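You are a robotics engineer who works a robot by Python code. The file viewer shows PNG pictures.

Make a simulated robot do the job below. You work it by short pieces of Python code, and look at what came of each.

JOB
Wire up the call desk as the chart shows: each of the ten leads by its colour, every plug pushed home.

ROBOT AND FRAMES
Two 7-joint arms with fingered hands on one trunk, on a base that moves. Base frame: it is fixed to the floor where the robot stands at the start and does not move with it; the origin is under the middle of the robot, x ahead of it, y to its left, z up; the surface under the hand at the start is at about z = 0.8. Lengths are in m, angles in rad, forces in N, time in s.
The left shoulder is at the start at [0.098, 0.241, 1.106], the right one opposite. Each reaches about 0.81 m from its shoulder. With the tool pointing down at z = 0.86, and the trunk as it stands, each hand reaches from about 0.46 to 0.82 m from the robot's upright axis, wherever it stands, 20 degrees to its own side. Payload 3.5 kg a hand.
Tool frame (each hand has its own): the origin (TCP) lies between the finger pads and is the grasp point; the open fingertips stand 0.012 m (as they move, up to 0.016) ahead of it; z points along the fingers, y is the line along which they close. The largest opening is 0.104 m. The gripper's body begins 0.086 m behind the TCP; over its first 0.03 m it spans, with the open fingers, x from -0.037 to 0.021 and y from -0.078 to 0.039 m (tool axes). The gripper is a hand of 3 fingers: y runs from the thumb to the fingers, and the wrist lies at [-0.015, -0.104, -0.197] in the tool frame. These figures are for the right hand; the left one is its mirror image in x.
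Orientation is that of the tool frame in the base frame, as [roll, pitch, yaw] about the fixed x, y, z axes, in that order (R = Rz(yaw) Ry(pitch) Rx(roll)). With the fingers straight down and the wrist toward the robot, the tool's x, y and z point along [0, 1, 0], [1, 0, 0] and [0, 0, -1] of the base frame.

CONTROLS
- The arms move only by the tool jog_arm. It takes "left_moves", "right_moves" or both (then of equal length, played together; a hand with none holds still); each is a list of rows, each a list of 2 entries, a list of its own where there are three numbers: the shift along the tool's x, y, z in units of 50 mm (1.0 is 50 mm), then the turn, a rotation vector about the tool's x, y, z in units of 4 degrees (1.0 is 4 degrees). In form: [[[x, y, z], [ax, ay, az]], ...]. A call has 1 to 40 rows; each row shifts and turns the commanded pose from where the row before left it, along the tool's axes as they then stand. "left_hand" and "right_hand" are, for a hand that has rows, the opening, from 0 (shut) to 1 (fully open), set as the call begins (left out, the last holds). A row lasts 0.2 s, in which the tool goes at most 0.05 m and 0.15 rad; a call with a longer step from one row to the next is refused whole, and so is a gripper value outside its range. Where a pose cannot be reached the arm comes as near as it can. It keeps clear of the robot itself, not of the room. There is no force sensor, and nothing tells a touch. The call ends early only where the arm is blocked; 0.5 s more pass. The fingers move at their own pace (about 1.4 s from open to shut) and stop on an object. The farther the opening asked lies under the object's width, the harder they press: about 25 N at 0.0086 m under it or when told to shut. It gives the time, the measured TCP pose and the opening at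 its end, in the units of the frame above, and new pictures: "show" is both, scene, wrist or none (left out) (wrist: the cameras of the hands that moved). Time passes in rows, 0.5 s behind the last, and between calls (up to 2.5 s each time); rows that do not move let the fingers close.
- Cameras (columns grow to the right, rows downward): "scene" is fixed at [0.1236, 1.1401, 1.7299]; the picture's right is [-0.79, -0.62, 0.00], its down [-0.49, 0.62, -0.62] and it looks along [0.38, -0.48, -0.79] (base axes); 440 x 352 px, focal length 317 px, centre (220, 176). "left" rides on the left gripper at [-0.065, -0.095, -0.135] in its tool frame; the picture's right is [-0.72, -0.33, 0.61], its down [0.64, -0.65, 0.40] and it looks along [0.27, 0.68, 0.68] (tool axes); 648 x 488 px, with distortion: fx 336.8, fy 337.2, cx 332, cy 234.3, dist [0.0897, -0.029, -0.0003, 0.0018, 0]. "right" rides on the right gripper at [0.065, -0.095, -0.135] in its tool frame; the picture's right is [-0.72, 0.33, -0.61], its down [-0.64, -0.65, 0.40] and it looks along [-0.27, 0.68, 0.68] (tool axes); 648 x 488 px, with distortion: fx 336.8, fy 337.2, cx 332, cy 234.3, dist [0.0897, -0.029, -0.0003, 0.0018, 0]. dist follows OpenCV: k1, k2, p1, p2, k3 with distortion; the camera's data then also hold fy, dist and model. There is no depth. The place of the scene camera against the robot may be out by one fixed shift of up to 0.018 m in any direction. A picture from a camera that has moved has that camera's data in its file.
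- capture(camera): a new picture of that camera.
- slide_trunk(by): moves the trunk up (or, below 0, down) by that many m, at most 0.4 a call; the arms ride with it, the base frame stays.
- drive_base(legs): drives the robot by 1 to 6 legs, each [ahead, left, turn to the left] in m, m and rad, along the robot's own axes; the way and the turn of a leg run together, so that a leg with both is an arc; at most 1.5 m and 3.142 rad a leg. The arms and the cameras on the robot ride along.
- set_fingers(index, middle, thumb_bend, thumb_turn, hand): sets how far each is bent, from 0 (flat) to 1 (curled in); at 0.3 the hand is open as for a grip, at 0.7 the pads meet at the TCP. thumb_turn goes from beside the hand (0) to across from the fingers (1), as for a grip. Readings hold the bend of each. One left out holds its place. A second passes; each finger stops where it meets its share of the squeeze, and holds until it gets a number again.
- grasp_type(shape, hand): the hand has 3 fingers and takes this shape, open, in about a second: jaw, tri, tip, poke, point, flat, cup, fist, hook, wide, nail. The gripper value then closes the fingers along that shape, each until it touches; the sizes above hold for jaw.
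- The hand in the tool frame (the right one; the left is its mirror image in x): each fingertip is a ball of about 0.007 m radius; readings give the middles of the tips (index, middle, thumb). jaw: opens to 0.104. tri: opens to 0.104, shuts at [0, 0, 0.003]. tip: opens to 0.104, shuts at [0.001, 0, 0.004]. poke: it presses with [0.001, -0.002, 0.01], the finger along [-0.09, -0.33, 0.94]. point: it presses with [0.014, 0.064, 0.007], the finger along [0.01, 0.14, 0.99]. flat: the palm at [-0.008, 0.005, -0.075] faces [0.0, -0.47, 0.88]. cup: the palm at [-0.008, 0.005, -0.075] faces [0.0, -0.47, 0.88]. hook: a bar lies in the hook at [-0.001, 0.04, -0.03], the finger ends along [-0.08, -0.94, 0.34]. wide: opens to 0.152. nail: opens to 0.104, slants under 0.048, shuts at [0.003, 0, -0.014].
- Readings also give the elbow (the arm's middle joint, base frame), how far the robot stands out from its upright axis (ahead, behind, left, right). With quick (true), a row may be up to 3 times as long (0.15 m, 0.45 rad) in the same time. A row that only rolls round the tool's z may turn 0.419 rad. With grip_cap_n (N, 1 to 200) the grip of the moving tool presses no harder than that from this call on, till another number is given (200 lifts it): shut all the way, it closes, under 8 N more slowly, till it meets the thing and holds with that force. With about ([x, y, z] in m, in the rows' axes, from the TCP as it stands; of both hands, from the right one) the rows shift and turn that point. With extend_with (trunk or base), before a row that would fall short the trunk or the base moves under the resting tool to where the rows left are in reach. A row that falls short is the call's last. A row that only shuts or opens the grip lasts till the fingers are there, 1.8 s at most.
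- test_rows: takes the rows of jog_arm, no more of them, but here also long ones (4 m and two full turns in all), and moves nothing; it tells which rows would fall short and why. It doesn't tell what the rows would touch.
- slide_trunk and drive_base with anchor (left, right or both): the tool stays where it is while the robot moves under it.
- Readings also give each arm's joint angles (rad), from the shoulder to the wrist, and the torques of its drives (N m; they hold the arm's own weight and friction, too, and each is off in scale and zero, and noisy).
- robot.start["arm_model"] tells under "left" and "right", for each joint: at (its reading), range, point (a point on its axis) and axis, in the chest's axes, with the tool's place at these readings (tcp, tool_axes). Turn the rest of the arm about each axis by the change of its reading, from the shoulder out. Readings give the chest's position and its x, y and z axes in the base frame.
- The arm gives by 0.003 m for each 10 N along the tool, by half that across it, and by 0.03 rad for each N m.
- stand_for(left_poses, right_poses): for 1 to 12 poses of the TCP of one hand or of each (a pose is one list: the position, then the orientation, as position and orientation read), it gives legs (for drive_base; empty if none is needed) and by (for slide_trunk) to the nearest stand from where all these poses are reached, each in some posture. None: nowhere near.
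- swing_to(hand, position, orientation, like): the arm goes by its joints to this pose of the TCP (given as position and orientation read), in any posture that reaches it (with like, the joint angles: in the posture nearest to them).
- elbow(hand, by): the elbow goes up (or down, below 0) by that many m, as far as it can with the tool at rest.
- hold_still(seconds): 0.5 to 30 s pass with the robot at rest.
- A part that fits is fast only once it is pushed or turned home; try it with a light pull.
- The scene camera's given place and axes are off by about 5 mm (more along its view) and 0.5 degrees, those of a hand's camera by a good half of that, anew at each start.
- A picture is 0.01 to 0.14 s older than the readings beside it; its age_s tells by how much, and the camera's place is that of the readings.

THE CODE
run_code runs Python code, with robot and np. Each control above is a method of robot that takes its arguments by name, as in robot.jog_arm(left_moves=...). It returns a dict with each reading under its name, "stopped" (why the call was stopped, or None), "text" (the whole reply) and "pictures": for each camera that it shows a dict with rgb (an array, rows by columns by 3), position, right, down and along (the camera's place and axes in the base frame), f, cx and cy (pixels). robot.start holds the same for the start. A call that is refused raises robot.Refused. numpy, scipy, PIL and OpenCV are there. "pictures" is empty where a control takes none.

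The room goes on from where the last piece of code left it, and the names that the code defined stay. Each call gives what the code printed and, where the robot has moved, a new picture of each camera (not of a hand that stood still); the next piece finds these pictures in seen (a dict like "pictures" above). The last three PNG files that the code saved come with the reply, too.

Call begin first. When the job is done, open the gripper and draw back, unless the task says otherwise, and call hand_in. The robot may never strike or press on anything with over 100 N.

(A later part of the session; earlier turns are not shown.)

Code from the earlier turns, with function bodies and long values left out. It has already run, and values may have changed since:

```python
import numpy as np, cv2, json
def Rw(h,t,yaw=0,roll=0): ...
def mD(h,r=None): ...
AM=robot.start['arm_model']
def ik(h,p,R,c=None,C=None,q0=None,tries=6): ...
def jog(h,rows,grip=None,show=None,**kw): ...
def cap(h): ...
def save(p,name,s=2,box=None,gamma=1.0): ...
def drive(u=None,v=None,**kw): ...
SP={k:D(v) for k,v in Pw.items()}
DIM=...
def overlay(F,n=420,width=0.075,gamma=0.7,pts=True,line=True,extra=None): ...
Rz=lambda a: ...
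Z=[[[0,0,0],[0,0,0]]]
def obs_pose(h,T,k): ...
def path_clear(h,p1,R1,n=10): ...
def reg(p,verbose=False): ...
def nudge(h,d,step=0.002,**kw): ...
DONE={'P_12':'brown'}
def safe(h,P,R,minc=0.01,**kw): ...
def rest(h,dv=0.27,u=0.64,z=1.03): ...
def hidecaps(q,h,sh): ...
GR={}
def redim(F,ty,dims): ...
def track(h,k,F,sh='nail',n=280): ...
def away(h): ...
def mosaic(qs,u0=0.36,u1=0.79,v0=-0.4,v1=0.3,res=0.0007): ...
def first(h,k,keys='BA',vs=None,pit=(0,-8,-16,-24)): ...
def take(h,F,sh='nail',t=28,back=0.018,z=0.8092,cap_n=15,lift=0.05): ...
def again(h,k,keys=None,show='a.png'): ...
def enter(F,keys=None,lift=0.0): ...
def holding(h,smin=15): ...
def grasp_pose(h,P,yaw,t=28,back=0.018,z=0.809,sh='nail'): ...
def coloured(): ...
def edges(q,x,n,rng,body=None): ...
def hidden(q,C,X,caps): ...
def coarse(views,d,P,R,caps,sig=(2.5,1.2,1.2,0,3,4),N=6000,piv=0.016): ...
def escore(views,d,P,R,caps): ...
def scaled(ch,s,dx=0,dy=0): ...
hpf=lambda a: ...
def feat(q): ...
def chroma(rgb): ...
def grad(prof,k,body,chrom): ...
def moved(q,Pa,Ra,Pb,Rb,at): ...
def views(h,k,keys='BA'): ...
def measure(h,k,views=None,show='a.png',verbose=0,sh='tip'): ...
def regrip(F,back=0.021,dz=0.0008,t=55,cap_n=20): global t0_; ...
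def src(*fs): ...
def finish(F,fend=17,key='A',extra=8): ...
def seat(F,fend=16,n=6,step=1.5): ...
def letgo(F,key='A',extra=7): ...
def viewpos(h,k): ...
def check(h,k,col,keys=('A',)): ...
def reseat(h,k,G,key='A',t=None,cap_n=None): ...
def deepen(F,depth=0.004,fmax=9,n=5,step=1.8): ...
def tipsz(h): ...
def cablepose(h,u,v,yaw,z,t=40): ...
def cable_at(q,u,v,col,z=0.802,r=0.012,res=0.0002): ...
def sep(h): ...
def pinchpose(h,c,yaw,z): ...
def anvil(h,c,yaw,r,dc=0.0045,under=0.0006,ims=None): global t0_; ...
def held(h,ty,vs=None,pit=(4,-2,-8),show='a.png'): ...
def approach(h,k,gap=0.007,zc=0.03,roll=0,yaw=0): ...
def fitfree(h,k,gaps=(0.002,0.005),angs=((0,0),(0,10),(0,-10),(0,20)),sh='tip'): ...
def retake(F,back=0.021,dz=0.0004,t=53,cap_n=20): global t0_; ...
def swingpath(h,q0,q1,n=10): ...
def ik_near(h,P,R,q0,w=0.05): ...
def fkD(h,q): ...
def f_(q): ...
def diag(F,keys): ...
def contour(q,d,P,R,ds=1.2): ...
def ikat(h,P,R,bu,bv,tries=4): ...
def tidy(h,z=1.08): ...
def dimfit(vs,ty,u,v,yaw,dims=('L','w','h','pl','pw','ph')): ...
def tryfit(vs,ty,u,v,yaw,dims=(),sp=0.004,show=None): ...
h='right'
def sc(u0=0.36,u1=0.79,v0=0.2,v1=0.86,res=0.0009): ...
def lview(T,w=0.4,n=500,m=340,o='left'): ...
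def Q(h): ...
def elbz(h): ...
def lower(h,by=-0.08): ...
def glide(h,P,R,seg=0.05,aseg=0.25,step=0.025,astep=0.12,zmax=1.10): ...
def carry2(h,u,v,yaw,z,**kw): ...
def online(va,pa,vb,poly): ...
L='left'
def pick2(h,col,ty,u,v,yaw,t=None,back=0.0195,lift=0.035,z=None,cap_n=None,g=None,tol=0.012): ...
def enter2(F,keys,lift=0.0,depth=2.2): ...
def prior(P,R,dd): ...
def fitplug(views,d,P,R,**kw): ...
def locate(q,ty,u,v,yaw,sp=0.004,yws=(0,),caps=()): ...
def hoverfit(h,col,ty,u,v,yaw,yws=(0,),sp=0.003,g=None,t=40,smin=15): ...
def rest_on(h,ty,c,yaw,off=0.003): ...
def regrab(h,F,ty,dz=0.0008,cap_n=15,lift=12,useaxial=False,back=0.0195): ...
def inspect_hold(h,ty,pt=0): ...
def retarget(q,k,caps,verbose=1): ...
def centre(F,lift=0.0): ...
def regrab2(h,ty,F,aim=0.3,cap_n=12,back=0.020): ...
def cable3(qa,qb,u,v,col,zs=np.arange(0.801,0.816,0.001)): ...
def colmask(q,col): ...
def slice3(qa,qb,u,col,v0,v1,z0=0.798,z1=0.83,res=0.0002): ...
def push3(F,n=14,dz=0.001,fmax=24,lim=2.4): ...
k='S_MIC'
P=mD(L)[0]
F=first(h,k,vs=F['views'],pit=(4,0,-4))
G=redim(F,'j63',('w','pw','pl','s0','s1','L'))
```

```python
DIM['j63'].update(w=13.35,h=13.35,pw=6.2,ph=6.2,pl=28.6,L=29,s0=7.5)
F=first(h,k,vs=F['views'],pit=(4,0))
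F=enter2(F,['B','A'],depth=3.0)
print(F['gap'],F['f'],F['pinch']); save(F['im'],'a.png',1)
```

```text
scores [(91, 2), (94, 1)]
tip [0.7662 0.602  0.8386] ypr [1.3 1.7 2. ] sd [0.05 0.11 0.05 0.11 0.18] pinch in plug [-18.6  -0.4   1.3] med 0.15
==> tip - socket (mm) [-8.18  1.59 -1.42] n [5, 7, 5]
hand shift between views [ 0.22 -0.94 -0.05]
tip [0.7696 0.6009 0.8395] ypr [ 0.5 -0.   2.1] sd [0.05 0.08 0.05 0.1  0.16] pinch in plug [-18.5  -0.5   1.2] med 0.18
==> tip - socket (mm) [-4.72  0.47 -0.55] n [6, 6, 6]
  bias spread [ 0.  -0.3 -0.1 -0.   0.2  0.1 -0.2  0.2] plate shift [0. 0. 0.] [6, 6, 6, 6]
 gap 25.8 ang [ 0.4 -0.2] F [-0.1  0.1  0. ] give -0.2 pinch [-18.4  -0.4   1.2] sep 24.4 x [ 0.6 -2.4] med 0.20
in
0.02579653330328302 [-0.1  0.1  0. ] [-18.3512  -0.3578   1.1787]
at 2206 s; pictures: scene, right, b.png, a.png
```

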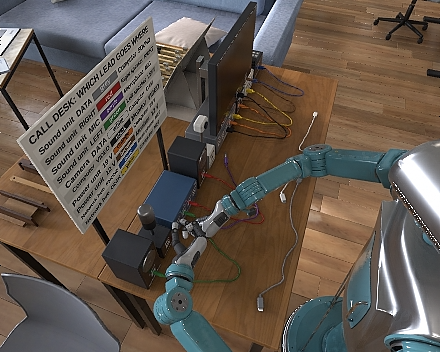

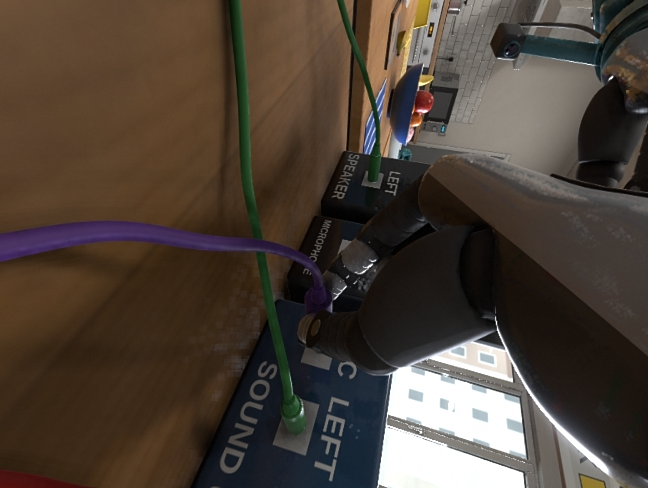

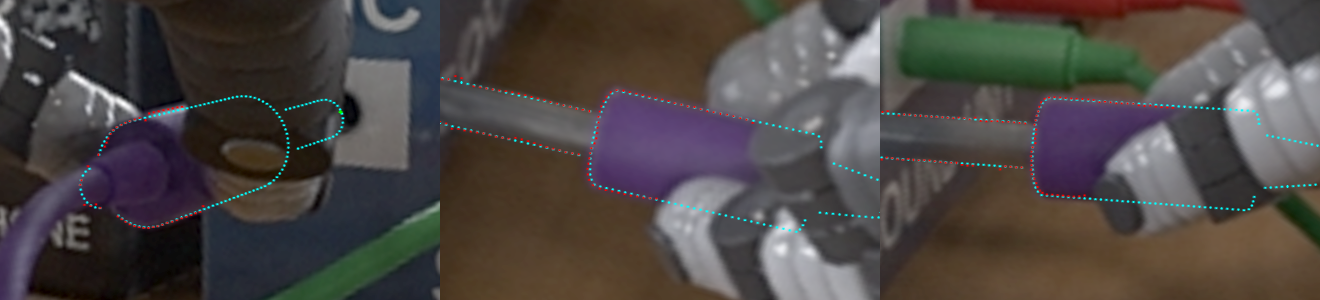

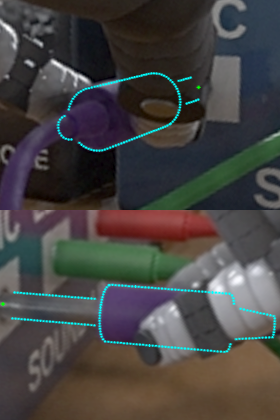

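```python
F=deepen(F,0.019,fmax=8,n=10,step=2.0)
print(F['gap'],F['f'],F['pinch'])
```

```text
gap 23.1 ang [-0.2  0.1] F [ 0.5  0.4 -0.4] give -0.5 pinch [-18.7  -0.8   1.1] sep 24.4 x [ 0.6 -2.4] med 0.25
 gap 21.4 ang [ 0.8 -0. ] F [ 0.3  0.2 -0.2] give -0.4 pinch [-18.6  -0.7   1.1] sep 24.4 x [ 0.6 -2.4] med 0.19
 gap 19.8 ang [ 0.1 -0.2] F [ 1.2  0.6 -0.3] give -0.2 pinch [-18.6  -0.3   0.4] sep 23.9 x [ 0.6 -0.8] med 0.18
 gap 18.7 ang [-0.6 -0.1] F [ 1.9 -0.6  0.6] give 0.4 pinch [-18.3  -0.4   0.5] sep 23.9 x [ 0.6 -0.8] med 0.25
 gap 18.0 ang [-0.3 -0. ] F [ 3.  -0.3  0.2] give 0.8 pinch [-17.6  -0.9   0.3] sep 24.7 x [0.6 0. ] med 0.26
 gap 15.4 ang [-0.1 -0.6] F [ 2.5 -0.4  0.5] give 0.2 pinch [-18.   -0.8   0.6] sep 22.4 x [ 2.6 -1.5] med 0.21
 gap 14.2 ang [ 1.  -0.6] F [ 3.7  0.5 -0.3] give 0.9 pinch [-18.   -0.7   0.2] sep 22.1 x [ 2.6 -0.9] med 0.21
 gap 12.4 ang [ 0.1 -1.1] F [ 3.7  0.7 -0.4] give 1.1 pinch [-18.   -1.1   0.2] sep 22.1 x [ 2.6 -0.9] med 0.23
 gap 11.5 ang [0.  0.5] F [ 5.1 -0.1  0.3] give 1.8 pinch [-18.1  -1.5   0.1] sep 23.8 x [2.6 0. ] med 0.20
 gap 11.1 ang [-0.1  0.3] F [ 7.8  0.9 -0. ] give 3.2 pinch [-17.8  -1.4   0.2] sep 23.8 x [2.6 0. ] med 0.18
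0.011108767830014021 [ 7.8  0.9 -0. ] [-17.8128  -1.4066   0.1906]
at 2214 s; pictures: scene, right, a.png
```

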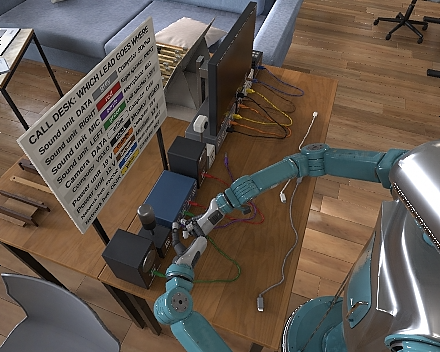

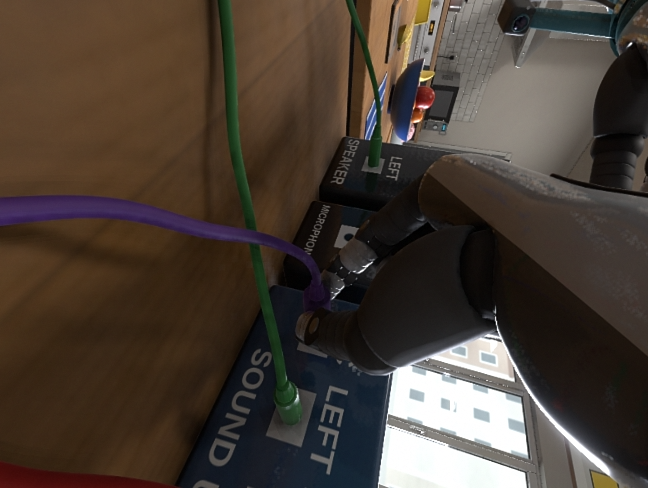

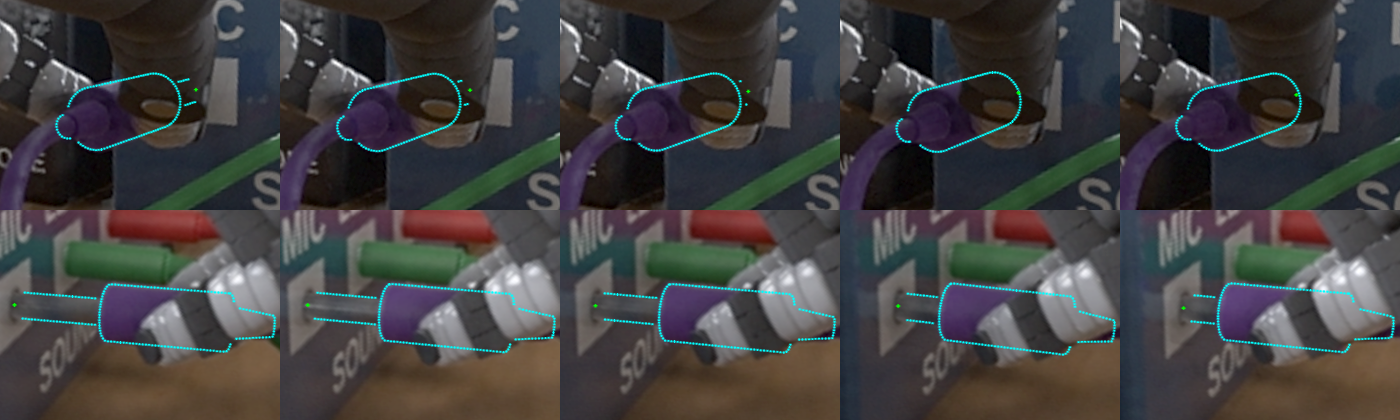

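```python
nudge(h,[-1.5,0,0]); F=retake(F,back=0.0225,dz=0.0009,cap_n=20); jog(h,Z,0.0); F=track(h,k,F,'tip')
F=push3(F,n=16,dz=0.0009,lim=2.8)
if F['home']: F=seat(F,16,n=3)
print(F['gap'],F['f'],F['pinch'],F['ang'])
```

```text
gap 10.9 ang [ 0.6 -0.2] F [0. 0. 0.] give -0.8 pinch [-21.5  -0.4   1. ] sep 35.5 x [-1.   0.1] med 0.19
 gap 10.9 ang [ 1.5 -0.5] F [-0.3  1.2 -0.9] give -1.1 pinch [-22.3  -0.1   0.9] sep 22.2 x [1.  0.3] med 0.16
 gap 11.0 ang [ 0.2 -0.3] F [-0.2  1.2 -1. ] give -1.1 pinch [-22.2  -0.8   0.6] sep 22.2 x [1.  0.3] med 0.20
 gap 11.0 ang [-0.5 -0.4] F [ 3.9  2.3 -1.4] give 0.6 pinch [-21.9  -0.8   0.7] sep 22.2 x [1.  0.3] med 0.19
 gap 11.0 ang [-0.8 -0.2] F [ 7.1  2.4 -1.5] give 2.2 pinch [-21.5  -0.8   0.8] sep 22.2 x [1.  0.3] med 0.20
 gap 10.4 ang [-1.3 -0.2] F [ 9.9  1.6 -0.8] give 3.2 pinch [-21.3  -0.7   1. ] sep 22.1 x [1.  0.8] med 0.22
 gap 9.5 ang [-0.6 -0. ] F [13.5  2.1 -1. ] give 3.9 pinch [-21.   -0.2   1.5] sep 22.1 x [1.  0.8] med 0.20
 gap 7.2 ang [-0.7 -0.2] F [12.7  2.4 -2.1] give 3.6 pinch [-21.   -0.2   1.5] sep 22.1 x [1.  0.8] med 0.20
 gap 5.6 ang [-0.1 -0.7] F [12.4  2.1 -2.2] give 3.9 pinch [-20.9  -0.1   1.5] sep 22.1 x [1.  0.8] med 0.18
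 gap 3.0 ang [ 1.2 -0.2] F [10.9  1.3 -1.4] give 3.6 pinch [-21.1   0.4   1.2] sep 22.1 x [1.  0.8] med 0.30
 gap 0.8 ang [ 0.4 -0.2] F [11.   1.6 -1.5] give 3.7 pinch [-21.4   0.2   1.2] sep 22.1 x [1.  0.8] med 0.20
 gap 0.1 ang [1.  0.4] F [11.9  2.3 -1.6] give 3.7 pinch [-21.    0.6   1.4] sep 22.1 x [1.  0.8] med 0.24
 gap -0.1 ang [ 2.  -0.2] F [13.3  3.1 -0.8] give 3.9 pinch [-19.9   0.1   1. ] sep 21.9 x [1.1 1.2] med 0.25
 gap -0.1 ang [-1.2  0. ] F [16.2  3.8 -2.4] give 5.3 pinch [-19.8  -1.1   1. ] sep 21.9 x [1.1 1.2] med 0.21
-0.00011871121939888152 [16.2  3.8 -2.4] [-19.8144  -1.1063   0.9535] [-1.2  0. ]
at 2226 s; pictures: scene, right, a.png
```

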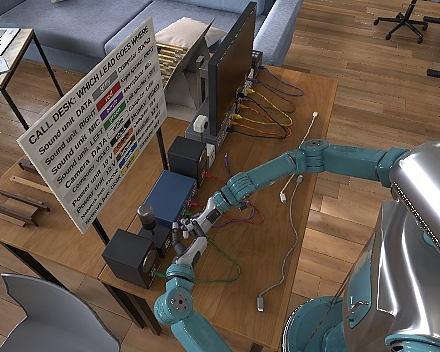

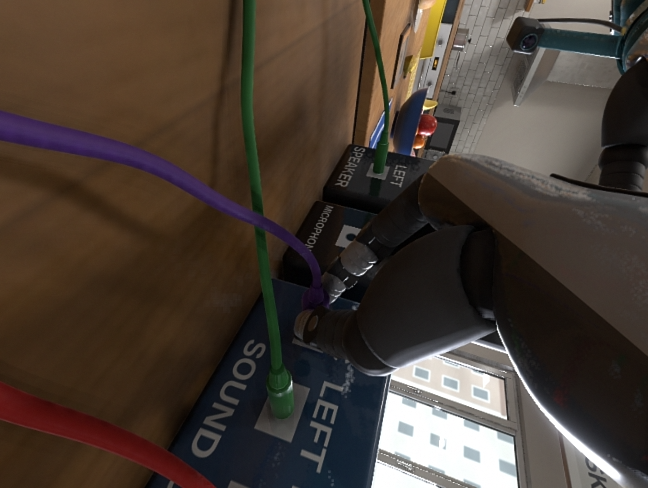

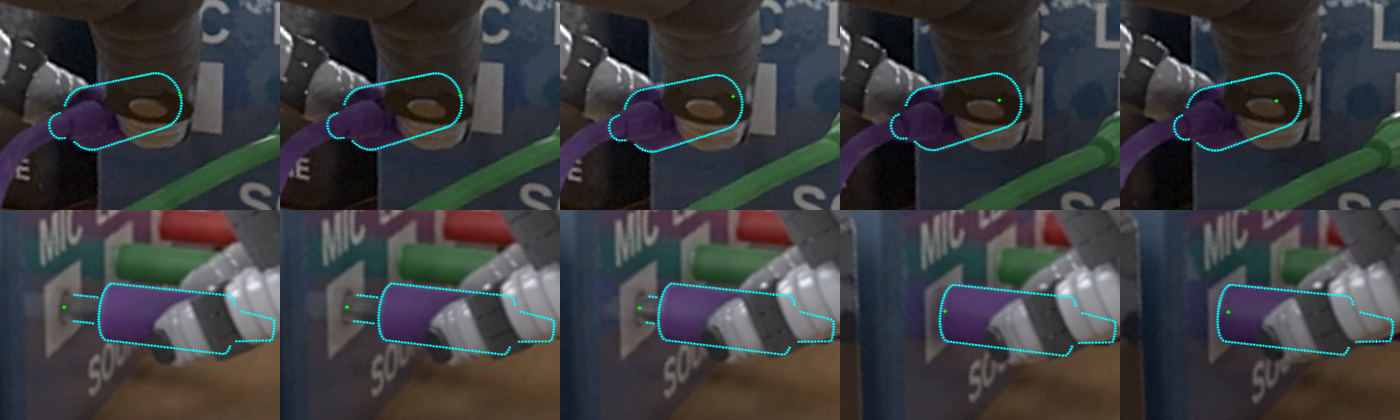

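```python
G=letgo(F,'A'); DONE['S_MIC']='purple'; away(h)
rest(L); drive(0.05,0.36); rest(L); tidy(h,1.03)
qs=[]
for u_,v_ in ((0.60,0.33),(0.60,0.12)):
    glide(h,[u_,v_,1.02],Rw(h,12,-10)); qs.append(reg(cap(h)))
save(mosaic(qs,0.36,0.79,0.05,0.75,0.0006),'a.png',1)
```

```text
gap -0.8 ang [0.3 0.4] F [ 9.9  1.6 -0.1] give 2.6 pinch [-20.9  -0.5   0.7] sep 21.9 x [1.1 1.2] med 0.23
    S_MIC gap -0.1 yaw,pitch [ 0.2 -0. ] med 0.21
base [0.0503 0.3575 0.0033]
right q [1.36, 0.525, -1.073, 1.868, 0.974, -1.061, -0.588] elbow [ 0.4019 -0.0124  1.0049]
at 2246 s; pictures: scene, right, left, b.png, a.png
```

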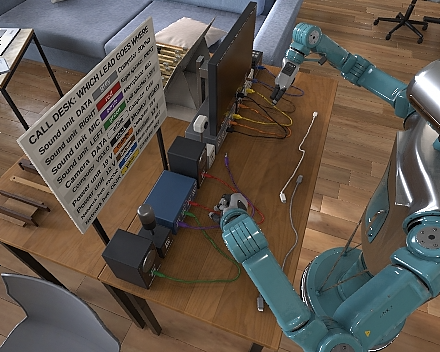

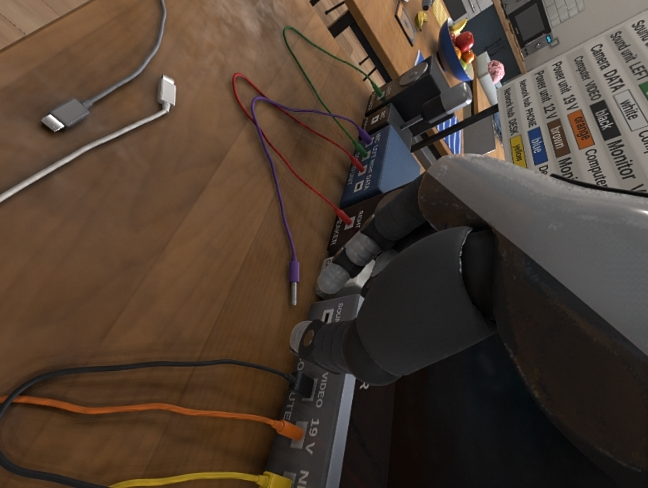

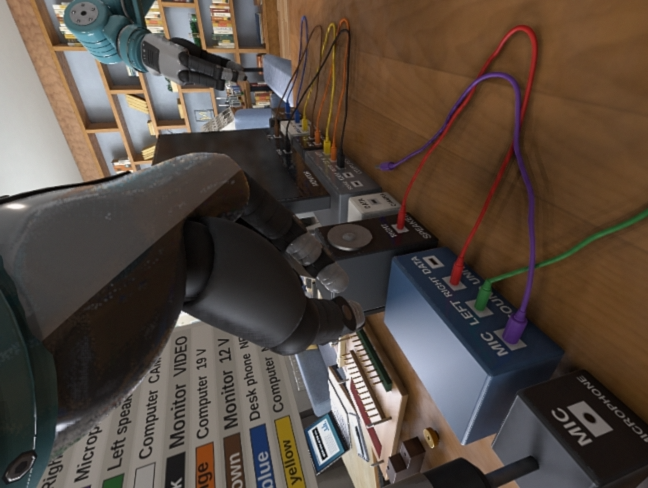

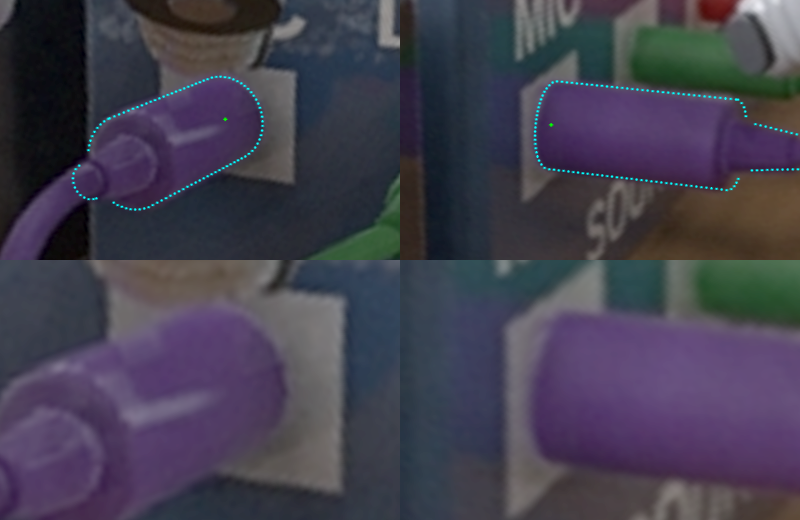

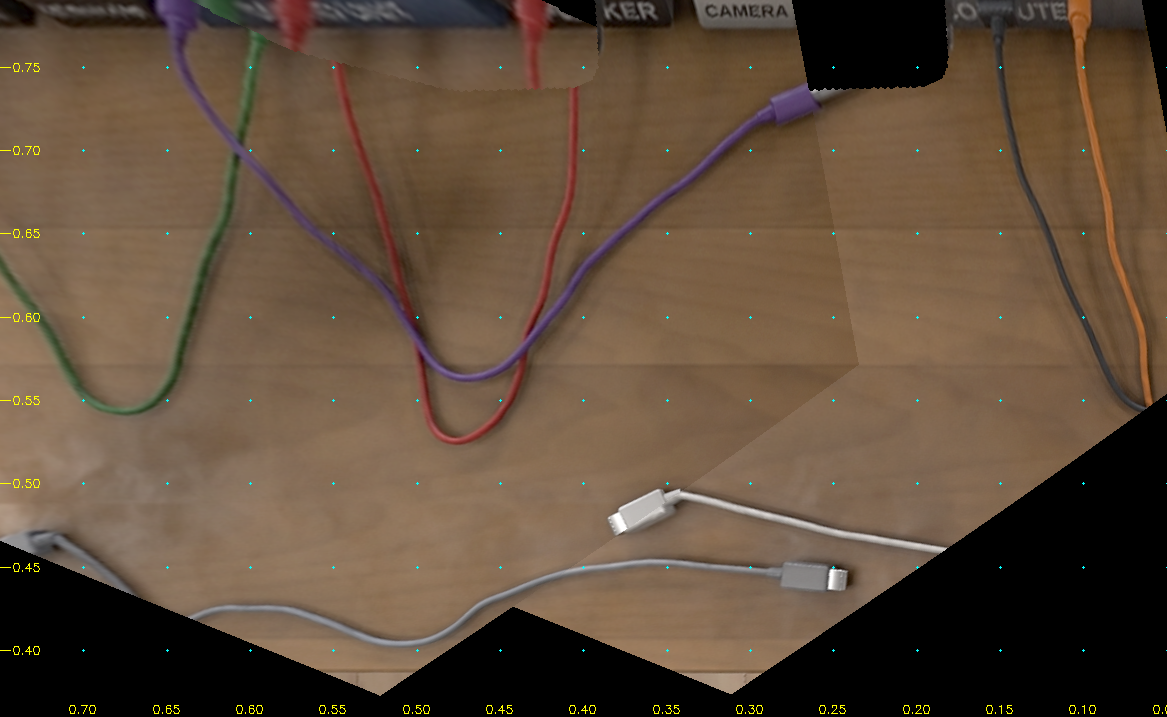

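```python
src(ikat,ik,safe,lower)
F=locate(qs[1],'j63',0.731,0.262,-66,0.003,(0,),hidecaps(qs[1],h,'tip')); save(overlay(F,330,0.1,pts=False)[50:-50],'c.png',1)
```

```text
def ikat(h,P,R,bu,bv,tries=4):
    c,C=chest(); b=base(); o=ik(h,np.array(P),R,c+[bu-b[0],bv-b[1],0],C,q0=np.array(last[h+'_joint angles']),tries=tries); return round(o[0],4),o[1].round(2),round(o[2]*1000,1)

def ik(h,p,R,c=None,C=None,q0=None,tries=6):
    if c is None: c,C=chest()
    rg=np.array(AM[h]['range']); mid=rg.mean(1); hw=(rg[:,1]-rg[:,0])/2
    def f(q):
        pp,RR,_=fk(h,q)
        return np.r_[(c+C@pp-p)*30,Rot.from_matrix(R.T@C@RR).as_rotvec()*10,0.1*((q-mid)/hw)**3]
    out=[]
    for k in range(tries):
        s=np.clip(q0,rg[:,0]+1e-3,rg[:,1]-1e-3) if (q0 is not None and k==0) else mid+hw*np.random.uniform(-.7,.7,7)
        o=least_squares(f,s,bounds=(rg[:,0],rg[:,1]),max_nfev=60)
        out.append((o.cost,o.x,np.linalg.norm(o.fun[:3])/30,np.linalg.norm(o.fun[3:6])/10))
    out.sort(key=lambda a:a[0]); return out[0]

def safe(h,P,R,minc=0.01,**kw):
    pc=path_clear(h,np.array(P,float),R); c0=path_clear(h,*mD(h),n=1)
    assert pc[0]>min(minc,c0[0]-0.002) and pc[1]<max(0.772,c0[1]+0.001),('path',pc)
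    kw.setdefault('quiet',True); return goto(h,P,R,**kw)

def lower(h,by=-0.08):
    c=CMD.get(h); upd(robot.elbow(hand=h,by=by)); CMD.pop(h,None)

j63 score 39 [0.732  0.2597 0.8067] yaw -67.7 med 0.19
at 2246 s; pictures: c.png
```

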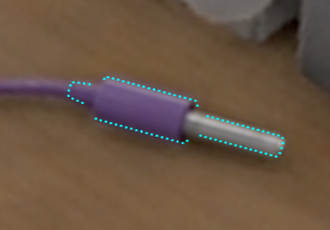

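```python
g,Rg=grasp_pose(h,F['P'],F['yaw'],t=53,back=0.021,z=0.8065,sh='tip')
for bu in (0.05,0.10,0.13):
    for bv in (0.45,0.55,0.65,0.75): print(bu,bv,ikat(h,g,Rg,bu,bv))
print(path_clear(h,g,Rg,n=1) if 0 else '', AM[h]['range'])
```

```text
0.05 0.45 (np.float64(0.0008), array([ 0.98,  0.2 , -0.91,  1.44, -0.34, -1.38,  0.13]), np.float64(0.0))
0.05 0.55 (np.float64(0.0003), array([ 0.82,  0.36, -0.66,  1.58, -0.3 , -1.24, -0.05]), np.float64(0.0))
0.05 0.65 (np.float64(0.0001), array([ 0.76,  0.55, -0.52,  1.59, -0.14, -1.08, -0.13]), np.float64(0.0))
0.05 0.75 (np.float64(0.0), array([ 0.82,  0.83, -0.64,  1.48,  0.07, -0.86, -0.04]), np.float64(0.0))
0.1 0.45 (np.float64(0.001), array([ 0.81,  0.21, -0.83,  1.67, -0.45, -1.47,  0.04]), np.float64(0.0))
0.1 0.55 (np.float64(0.0006), array([ 0.83,  0.55, -0.86,  1.81, -0.23, -1.39,  0.14]), np.float64(0.0))
0.1 0.65 (np.float64(0.0002), array([ 0.54,  0.5 , -0.33,  1.82, -0.19, -1.14, -0.26]), np.float64(0.0))
0.1 0.75 (np.float64(0.0001), array([ 0.67,  0.97, -0.62,  1.72,  0.05, -0.93,  0.09]), np.float64(0.0))
0.13 0.45 (np.float64(0.0011), array([ 0.63,  0.12, -0.69,  1.8 , -0.6 , -1.45, -0.11]), np.float64(0.0))
0.13 0.55 (np.float64(0.0006), array([ 0.51,  0.28, -0.45,  1.93, -0.44, -1.32, -0.24]), np.float64(0.0))
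0.13 0.65 (np.float64(0.0003), array([ 0.43,  0.48, -0.25,  1.94, -0.21, -1.17, -0.3 ]), np.float64(0.0))
0.13 0.75 (np.float64(0.0001), array([ 0.57,  1.05, -0.59,  1.84,  0.03, -0.96,  0.17]), np.float64(0.0))
 [[-1.15192, 2.96706], [-0.40143, 2.56563], [-2.56563, 2.56563], [0.03491, 2.51327], [-2.86234, 2.86234], [-2.00713, 2.00713], [-3.00197, 3.00197]]
at 2246 s; pictures: none, as the robot has not moved
```

```python
drive(0.085,0.62); rest(L)
glide(h,[0.68,0.32,0.99],Rw(h,30,-45))
F,q=hoverfit(h,'purple','j63',0.732,0.2597,-67.7)
take(h,F,sh='tip',t=53,back=0.0215,z=0.8062,cap_n=12,lift=0.03); print(Q(h))
carry2(h,0.70,0.32,-10,0.86)
glide(L,*obs_pose(L,np.array([0.72,0.335,0.86]),'A'))
F=inspect_hold(h,'j63',0); print(F['pinch'],GR[h])
```

```text
base [0.0873 0.6256 0.0013]
j63 score 60 [0.7318 0.2593 0.8067] yaw -68.2 med 0.31
tips z [0.8063 0.809 ]
sep closed 23.3 lifted 24.5 [  0.9   9.9   5.5   0.2 -14.4   2.1]
[ 1.047  0.819 -1.045  1.817  0.021 -1.3    0.267]
sep 23.6 [ 0.805  1.234 -0.799  1.922  1.374 -0.393 -1.243] elbow z 1.017
tip [0.7273 0.3192 0.8591] ypr [-2.6 -0.1  2.2] sd [0.34 0.28 0.23 0.18 0.47] pinch in plug [-20.4   0.2   1.3] med 0.11
sep 24.6 {'sh': 'tip', 't': 52.9, 'back': np.float64(0.020429983414297234), 'drop': np.float64(0.0013372264569409837)}
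[-20.43     0.1986   1.3372] {'sh': 'tip', 't': 52.9, 'back': np.float64(0.020429983414297234), 'drop': np.float64(0.0013372264569409837)}
at 2276 s; pictures: scene, right, left, c.png, b.png
```

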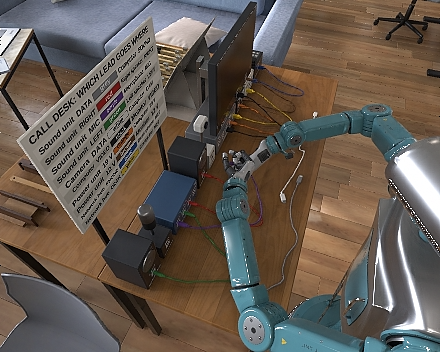

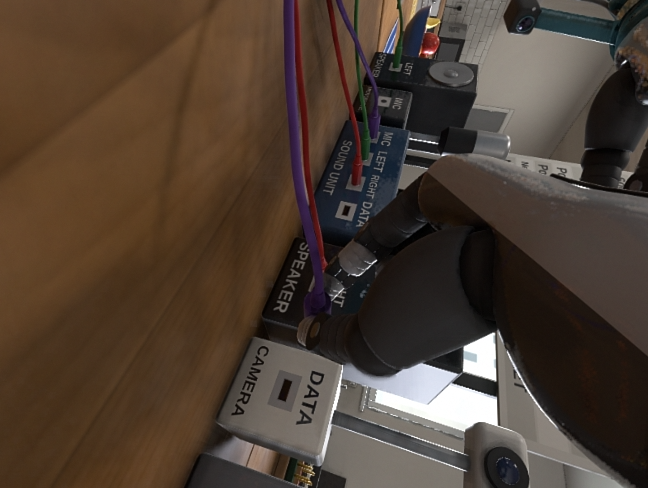

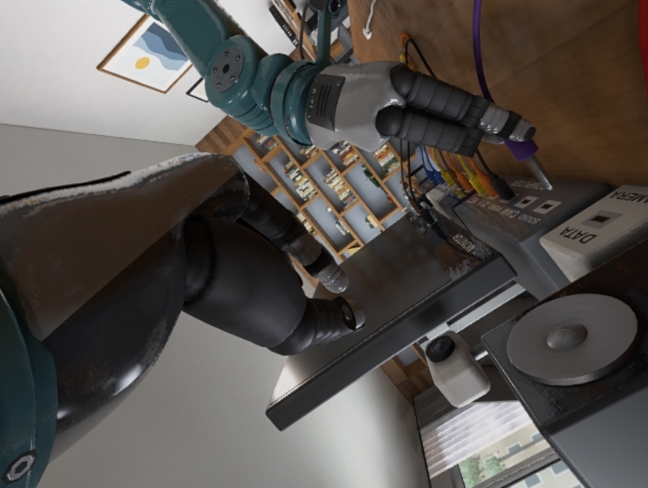

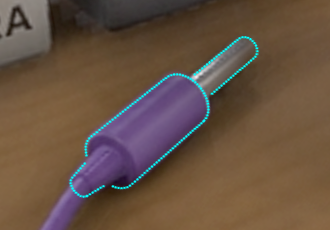

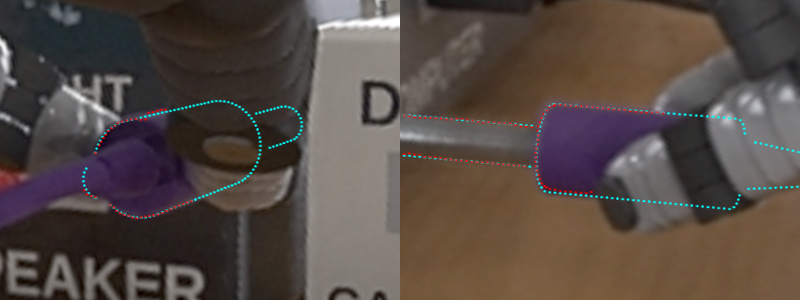

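```python
k='MIC'
P=mD(L)[0]; glide(L,[0.66,P[1]+0.17,1.03],Rw(L,55,-15)); rest(L,dv=0.34)
carry2(h,0.69,0.38,-15,0.95); carry2(h,0.68,0.50,-10,1.06); carry2(h,0.68,0.60,0,1.09)
drive(0.085,0.71); print(sep(h)); save(lview([0.62,0.6,0.9],0.5,800,600),'a.png',1)
```

```text
sep 23.3 [ 0.707  0.852 -0.302  2.178  0.918 -1.045 -0.871] elbow z 0.936
sep 23.3 [ 1.218  0.527 -0.529  2.166  0.862 -1.459 -0.651] elbow z 0.9834
sep 23.3 [ 1.377  0.314 -0.644  2.     0.895 -1.443 -0.689] elbow z 1.0064
base [ 0.0826  0.7029 -0.0007]
23.29506385481697
at 2296 s; pictures: scene, right, left, a.png
```

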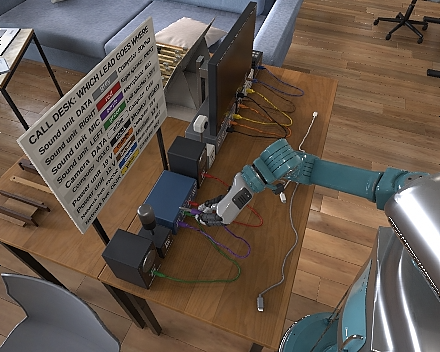

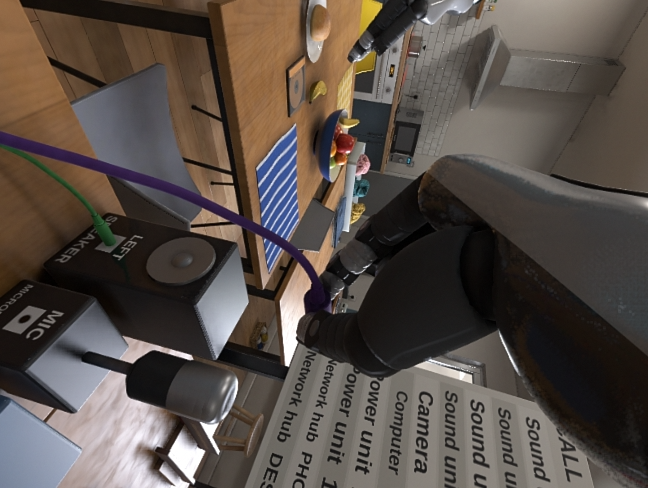

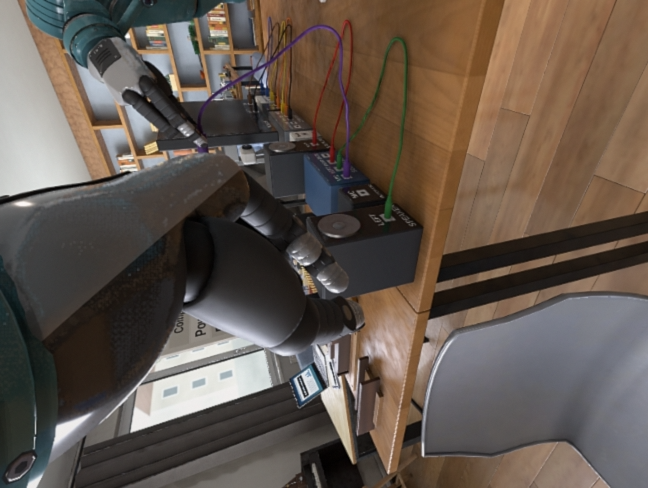

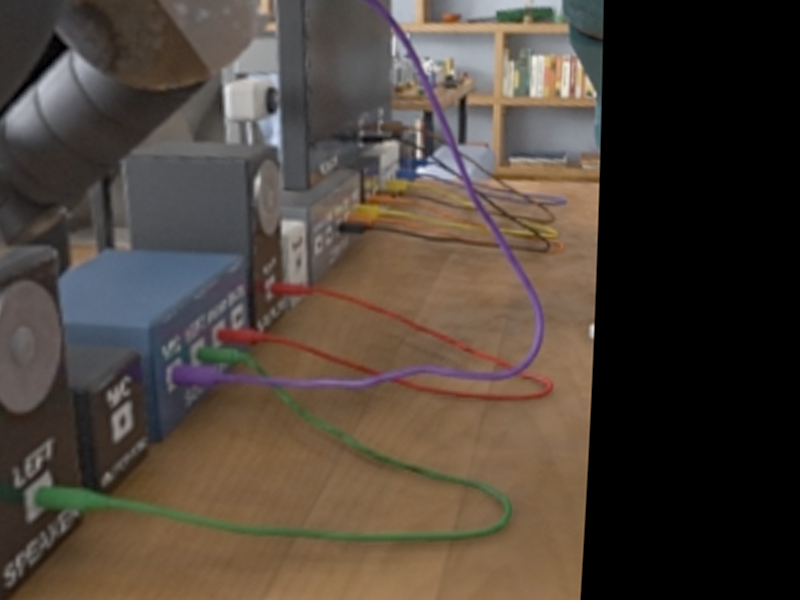

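```python
carry2(h,0.69,0.69,0,0.98); carry2(h,0.71,0.682,0,0.88)
approach(h,k,zc=0.008,gap=0.008,yaw=0); F=first(h,k,['B','A'],pit=(4,-2,-8))
```

```text
sep 23.3 [ 1.119  0.375 -0.747  2.021  0.731 -1.206 -0.768] elbow z 0.9436
sep 23.3 [ 0.932  0.412 -0.815  1.892  0.637 -0.935 -0.876] elbow z 0.9035
hand shift between views [ 0.19 -0.72 -0.1 ]
scores [(91, -5), (92, -5), (90, -5)]
tip [0.7679 0.6844 0.8438] ypr [ 6.  -4.1  1.9] sd [0.09 0.09 0.08 0.14 0.2 ] pinch in plug [-20.7  -1.1   0.6] med 0.23
==> tip - socket (mm) [-6.63  5.95  3.75] n [3, 5, 6]
at 2308 s; pictures: scene, right, left, a.png
```

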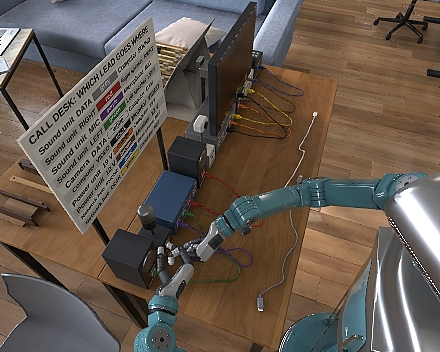

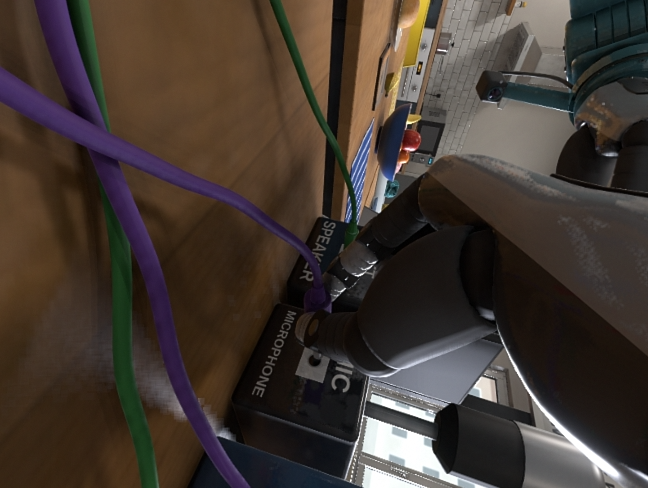

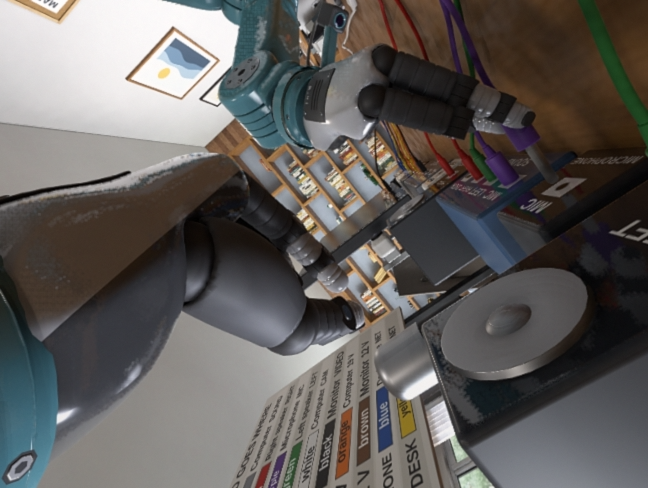

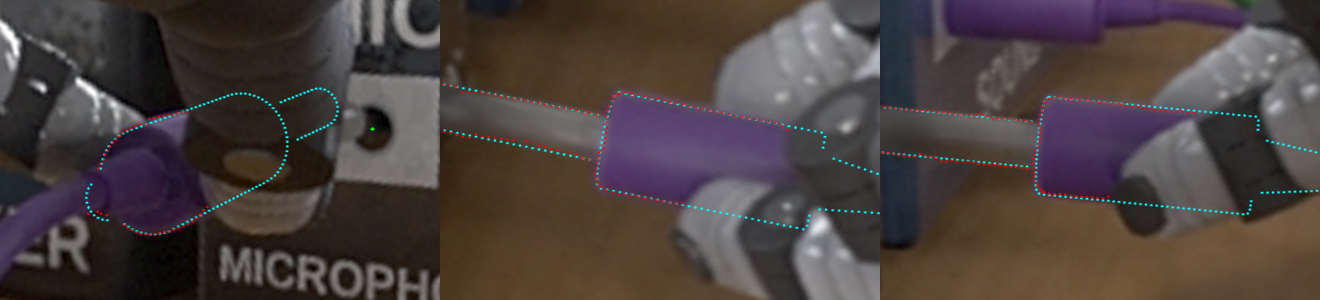

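```python
F=enter2(F,['B','A'],depth=3.0)
if F['in']: F=deepen(F,0.0165,fmax=7,n=10,step=2.0)
print(F['gap'],F['f'],F['pinch'])
```

```text
hand shift between views [ 0.01 -0.17  0.24]
tip [0.7696 0.6735 0.8377] ypr [-3.9  2.4  1.9] sd [0.07 0.13 0.06 0.12 0.21] pinch in plug [-21.   -1.    0.6] med 0.2
==> tip - socket (mm) [-4.85 -4.94 -2.36] n [2, 5, 6]
hand shift between views [-0.04 -0.36  0.26]
tip [0.7703 0.681  0.8415] ypr [ 2.5 -1.3  2. ] sd [0.06 0.08 0.07 0.11 0.17] pinch in plug [-20.9  -1.2   0.6] med 0.2
==> tip - socket (mm) [-4.24  2.52  1.46] n [3, 4, 7]
hand shift between views [-0.05 -0.42  0.23]
tip [0.7691 0.6786 0.8394] ypr [-0.2 -0.1  2.1] sd [0.05 0.12 0.05 0.11 0.18] pinch in plug [-21.2  -1.3   0.6] med 0.2
==> tip - socket (mm) [-5.39  0.21 -0.68] n [2, 5, 6]
  bias spread [-0.1 -0.3  0.   0.  -0.   0.   0.1  0.3] plate shift [0. 0. 0.] [2, 2, 2, 3]
 gap 25.4 ang [0.2 0.1] F [ 0.1 -0.  -0. ] give -1.7 pinch [-20.8  -1.1   0.5] sep 23.8 x [ 1.1 -1. ] med 0.17
in
 gap 23.9 ang [-0.3 -0. ] F [-0.   0.2  0.2] give -1.2 pinch [-20.7  -1.1   0.5] sep 23.8 x [ 1.1 -1. ] med 0.19
 gap 21.9 ang [ 0.3 -0.1] F [-0.1 -0.1  0.3] give -1.1 pinch [-20.8  -1.1   0.5] sep 23.8 x [ 1.1 -1. ] med 0.17
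 gap 20.1 ang [ 0.1 -1.3] F [-0.2 -0.9  0.9] give -1.5 pinch [-20.3  -1.    0.5] sep 24.0 x [ 1.1 -1.2] med 0.22
 gap 19.0 ang [ 0.3 -0. ] F [ 1.2 -1.2  1.1] give -0.4 pinch [-20.5  -1.2   0.8] sep 24.0 x [ 1.1 -1.2] med 0.19
 gap 17.9 ang [-0.4 -0.9] F [ 4.3  0.3 -0.1] give -0.3 pinch [-20.2  -0.2   1.1] sep 22.7 x [ 2.2 -1.7] med 0.22
 gap 15.6 ang [-1.  -0.3] F [3.4 0.2 0.4] give -0.4 pinch [-20.3  -0.2   1. ] sep 22.7 x [ 2.2 -1.7] med 0.17
 gap 13.7 ang [-0.6  0.6] F [3.2 0.1 0.3] give -0.1 pinch [-20.5  -0.4   1.1] sep 22.7 x [ 2.2 -1.7] med 0.22
 gap 12.1 ang [0.2 0.3] F [ 3.8 -0.5  0.7] give 0.1 pinch [-20.1  -0.6   0.7] sep 23.2 x [ 2.2 -1.5] med 0.21
 gap 11.3 ang [-0.4 -0.3] F [ 5.9 -0.1  0.7] give 0.9 pinch [-19.9  -0.6   0.3] sep 23.4 x [ 2.2 -0.8] med 0.16
0.01127320283934019 [ 5.9 -0.1  0.7] [-19.8966  -0.5881   0.2833]
at 2331 s; pictures: scene, right, b.png, a.png
```

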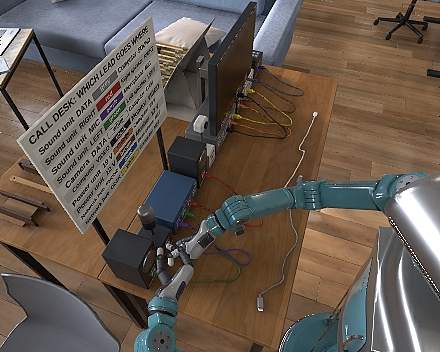

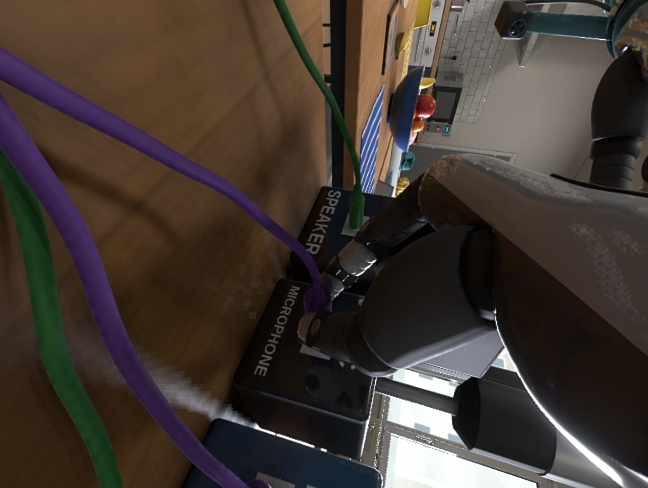

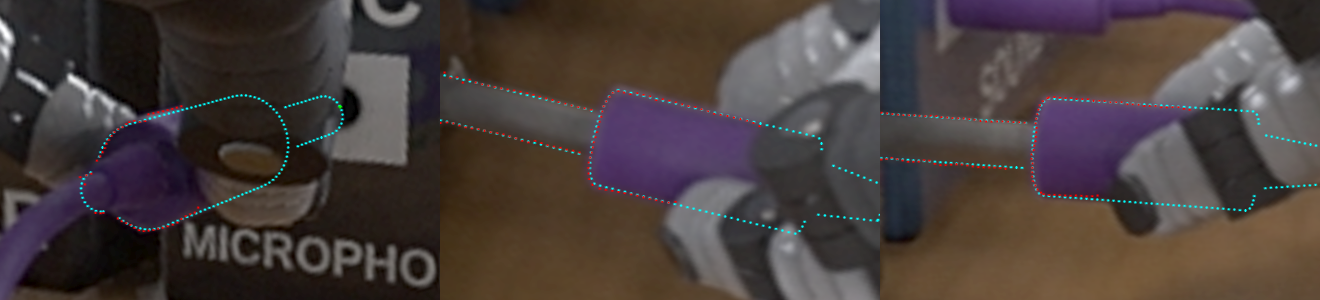

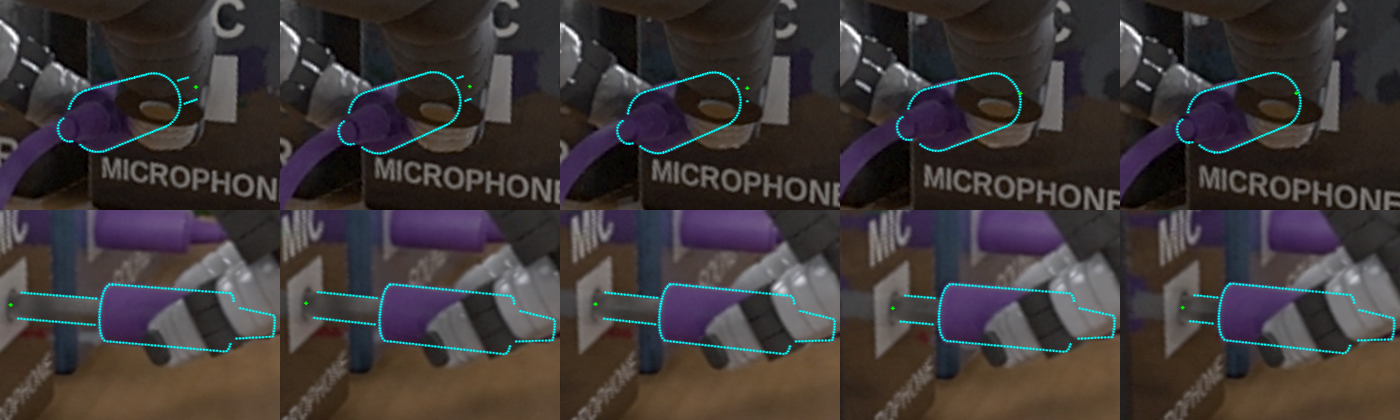

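```python
jog(h,Z,0.0,grip_cap_n=20); F=track(h,k,F,'tip')
F=push3(F,n=16,dz=0.0009,lim=2.8,fmax=20)
if F['home']: F=seat(F,15,n=3)
print(F['gap'],F['f'],F['pinch'],F['ang'])
```

```text
gap 11.2 ang [-0.5  0. ] F [ 5.5 -0.3  0.6] give 0.7 pinch [-19.6  -0.6   1.3] sep 20.4 x [ 0.8 -1.4] med 0.17
 gap 11.1 ang [-0.6  0.4] F [ 7.9 -0.3  1.2] give 2.5 pinch [-19.5  -0.5   1.3] sep 20.4 x [ 0.8 -1.4] med 0.16
 gap 10.4 ang [-0.4  0.2] F [10.2  0.2  0.6] give 3.7 pinch [-19.4  -0.6   1.4] sep 20.4 x [ 0.8 -1.4] med 0.14
 gap 9.7 ang [-0.4 -0.5] F [13.5  0.5 -0.7] give 4.6 pinch [-19.3  -1.3   0.9] sep 22.2 x [ 0.8 -0.5] med 0.13
 gap 4.9 ang [0.1 0.1] F [ 8.  -1.4  0.9] give 1.8 pinch [-19.3  -1.2   1. ] sep 22.2 x [ 0.8 -0.5] med 0.15
 gap 3.1 ang [ 0.1 -0.6] F [ 9.7  0.4 -0.2] give 2.2 pinch [-19.3  -0.9   0.5] sep 21.4 x [ 0.8 -0.5] med 0.19
 gap 1.4 ang [0.3 0.9] F [ 9.1 -0.3  1. ] give 2.4 pinch [-19.2  -0.9   0.7] sep 21.4 x [ 0.8 -0.5] med 0.18
 gap -0.0 ang [0.9 0.2] F [10.1  0.6  0.1] give 2.6 pinch [-18.9  -0.7   0.5] sep 21.4 x [ 0.8 -0.5] med 0.15
 gap -0.0 ang [0.8 0.4] F [ 9.9 -0.4  1.7] give 3.6 pinch [-18.7  -0.6   0.6] sep 21.4 x [ 0.8 -0.5] med 0.13
 gap -0.1 ang [0.7 0.3] F [13.9  0.6  0.6] give 4.7 pinch [-18.2  -0.4   0.6] sep 21.4 x [ 0.8 -0.5] med 0.13
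 gap -0.1 ang [0.7 0.3] F [16.3  0.9  0.3] give 5.6 pinch [-17.5  -0.4   0.4] sep 21.7 x [ 0.7 -0.3] med 0.13
-0.00011674335273159642 [16.3  0.9  0.3] [-17.509   -0.3805   0.3605] [0.7 0.3]
at 2338 s; pictures: scene, right, a.png
```

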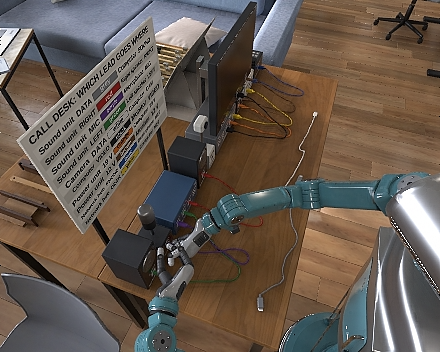

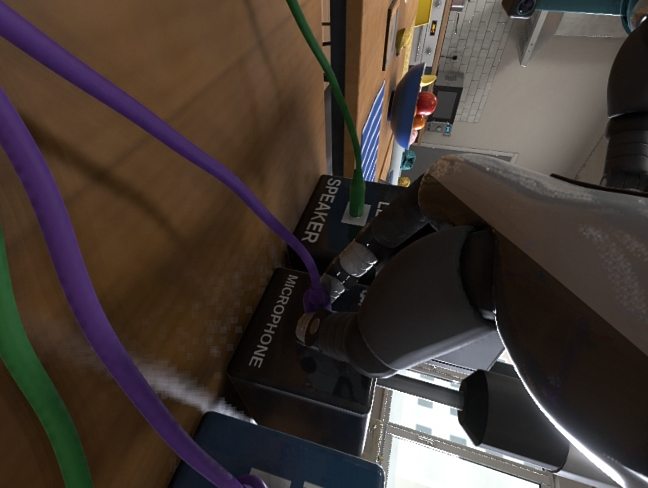

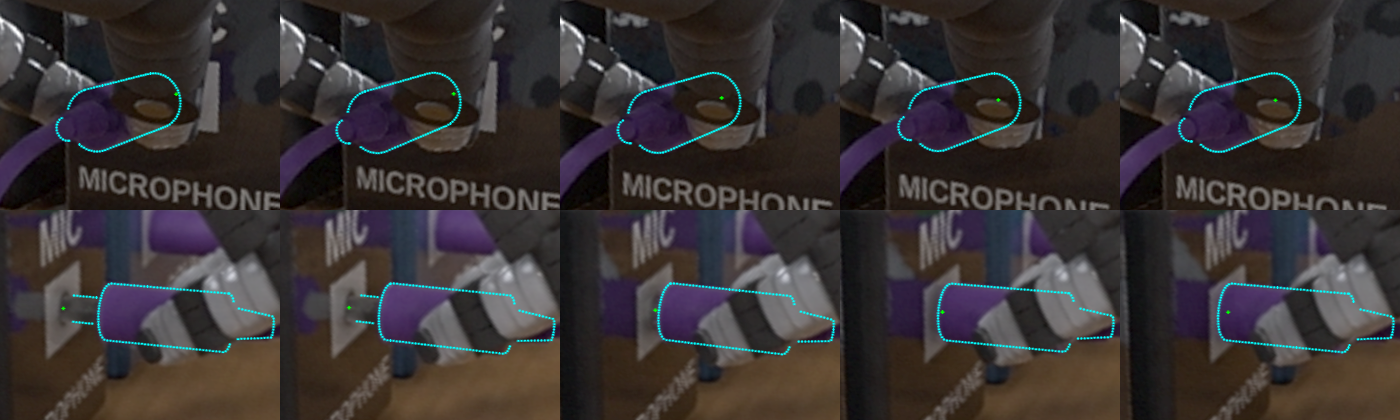

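```python
G=letgo(F,'A'); DONE['MIC']='purple'; away(h)
rest(L); drive(-0.03,0.62); rest(L,u=0.55); tidy(h,1.03)
qs=[]
glide(h,[0.52,0.55,1.0],Rw(h,12,-10)); qs.append(reg(cap(h)))
for bv in (0.38,0.14,-0.10,-0.30):
    drive(-0.03,bv); qs.append(reg(cap(h)))
save(mosaic(qs,0.36,0.79,-0.30,0.84,0.0008),'a.png',1)
```

```text
gap -0.2 ang [ 1.1 -0.1] F [10.  -0.2  1.3] give 2.8 pinch [-17.8  -0.2   0.5] sep 21.7 x [ 0.7 -0.3] med 0.14
    MIC gap -0.1 yaw,pitch [ 0. -0.] med 0.17
base [-0.0262  0.6222 -0.0037]
right q [1.489, 0.567, -1.239, 1.878, 1.009, -0.956, -0.489] elbow [0.3279 0.2424 1.0331]
base [-0.031   0.3857 -0.0027]
base [-0.0258  0.1372  0.0073]
base [-0.0331 -0.0948  0.0013]
base [-0.034  -0.3002 -0.0047]
at 2363 s; pictures: scene, right, left, b.png, a.png
```

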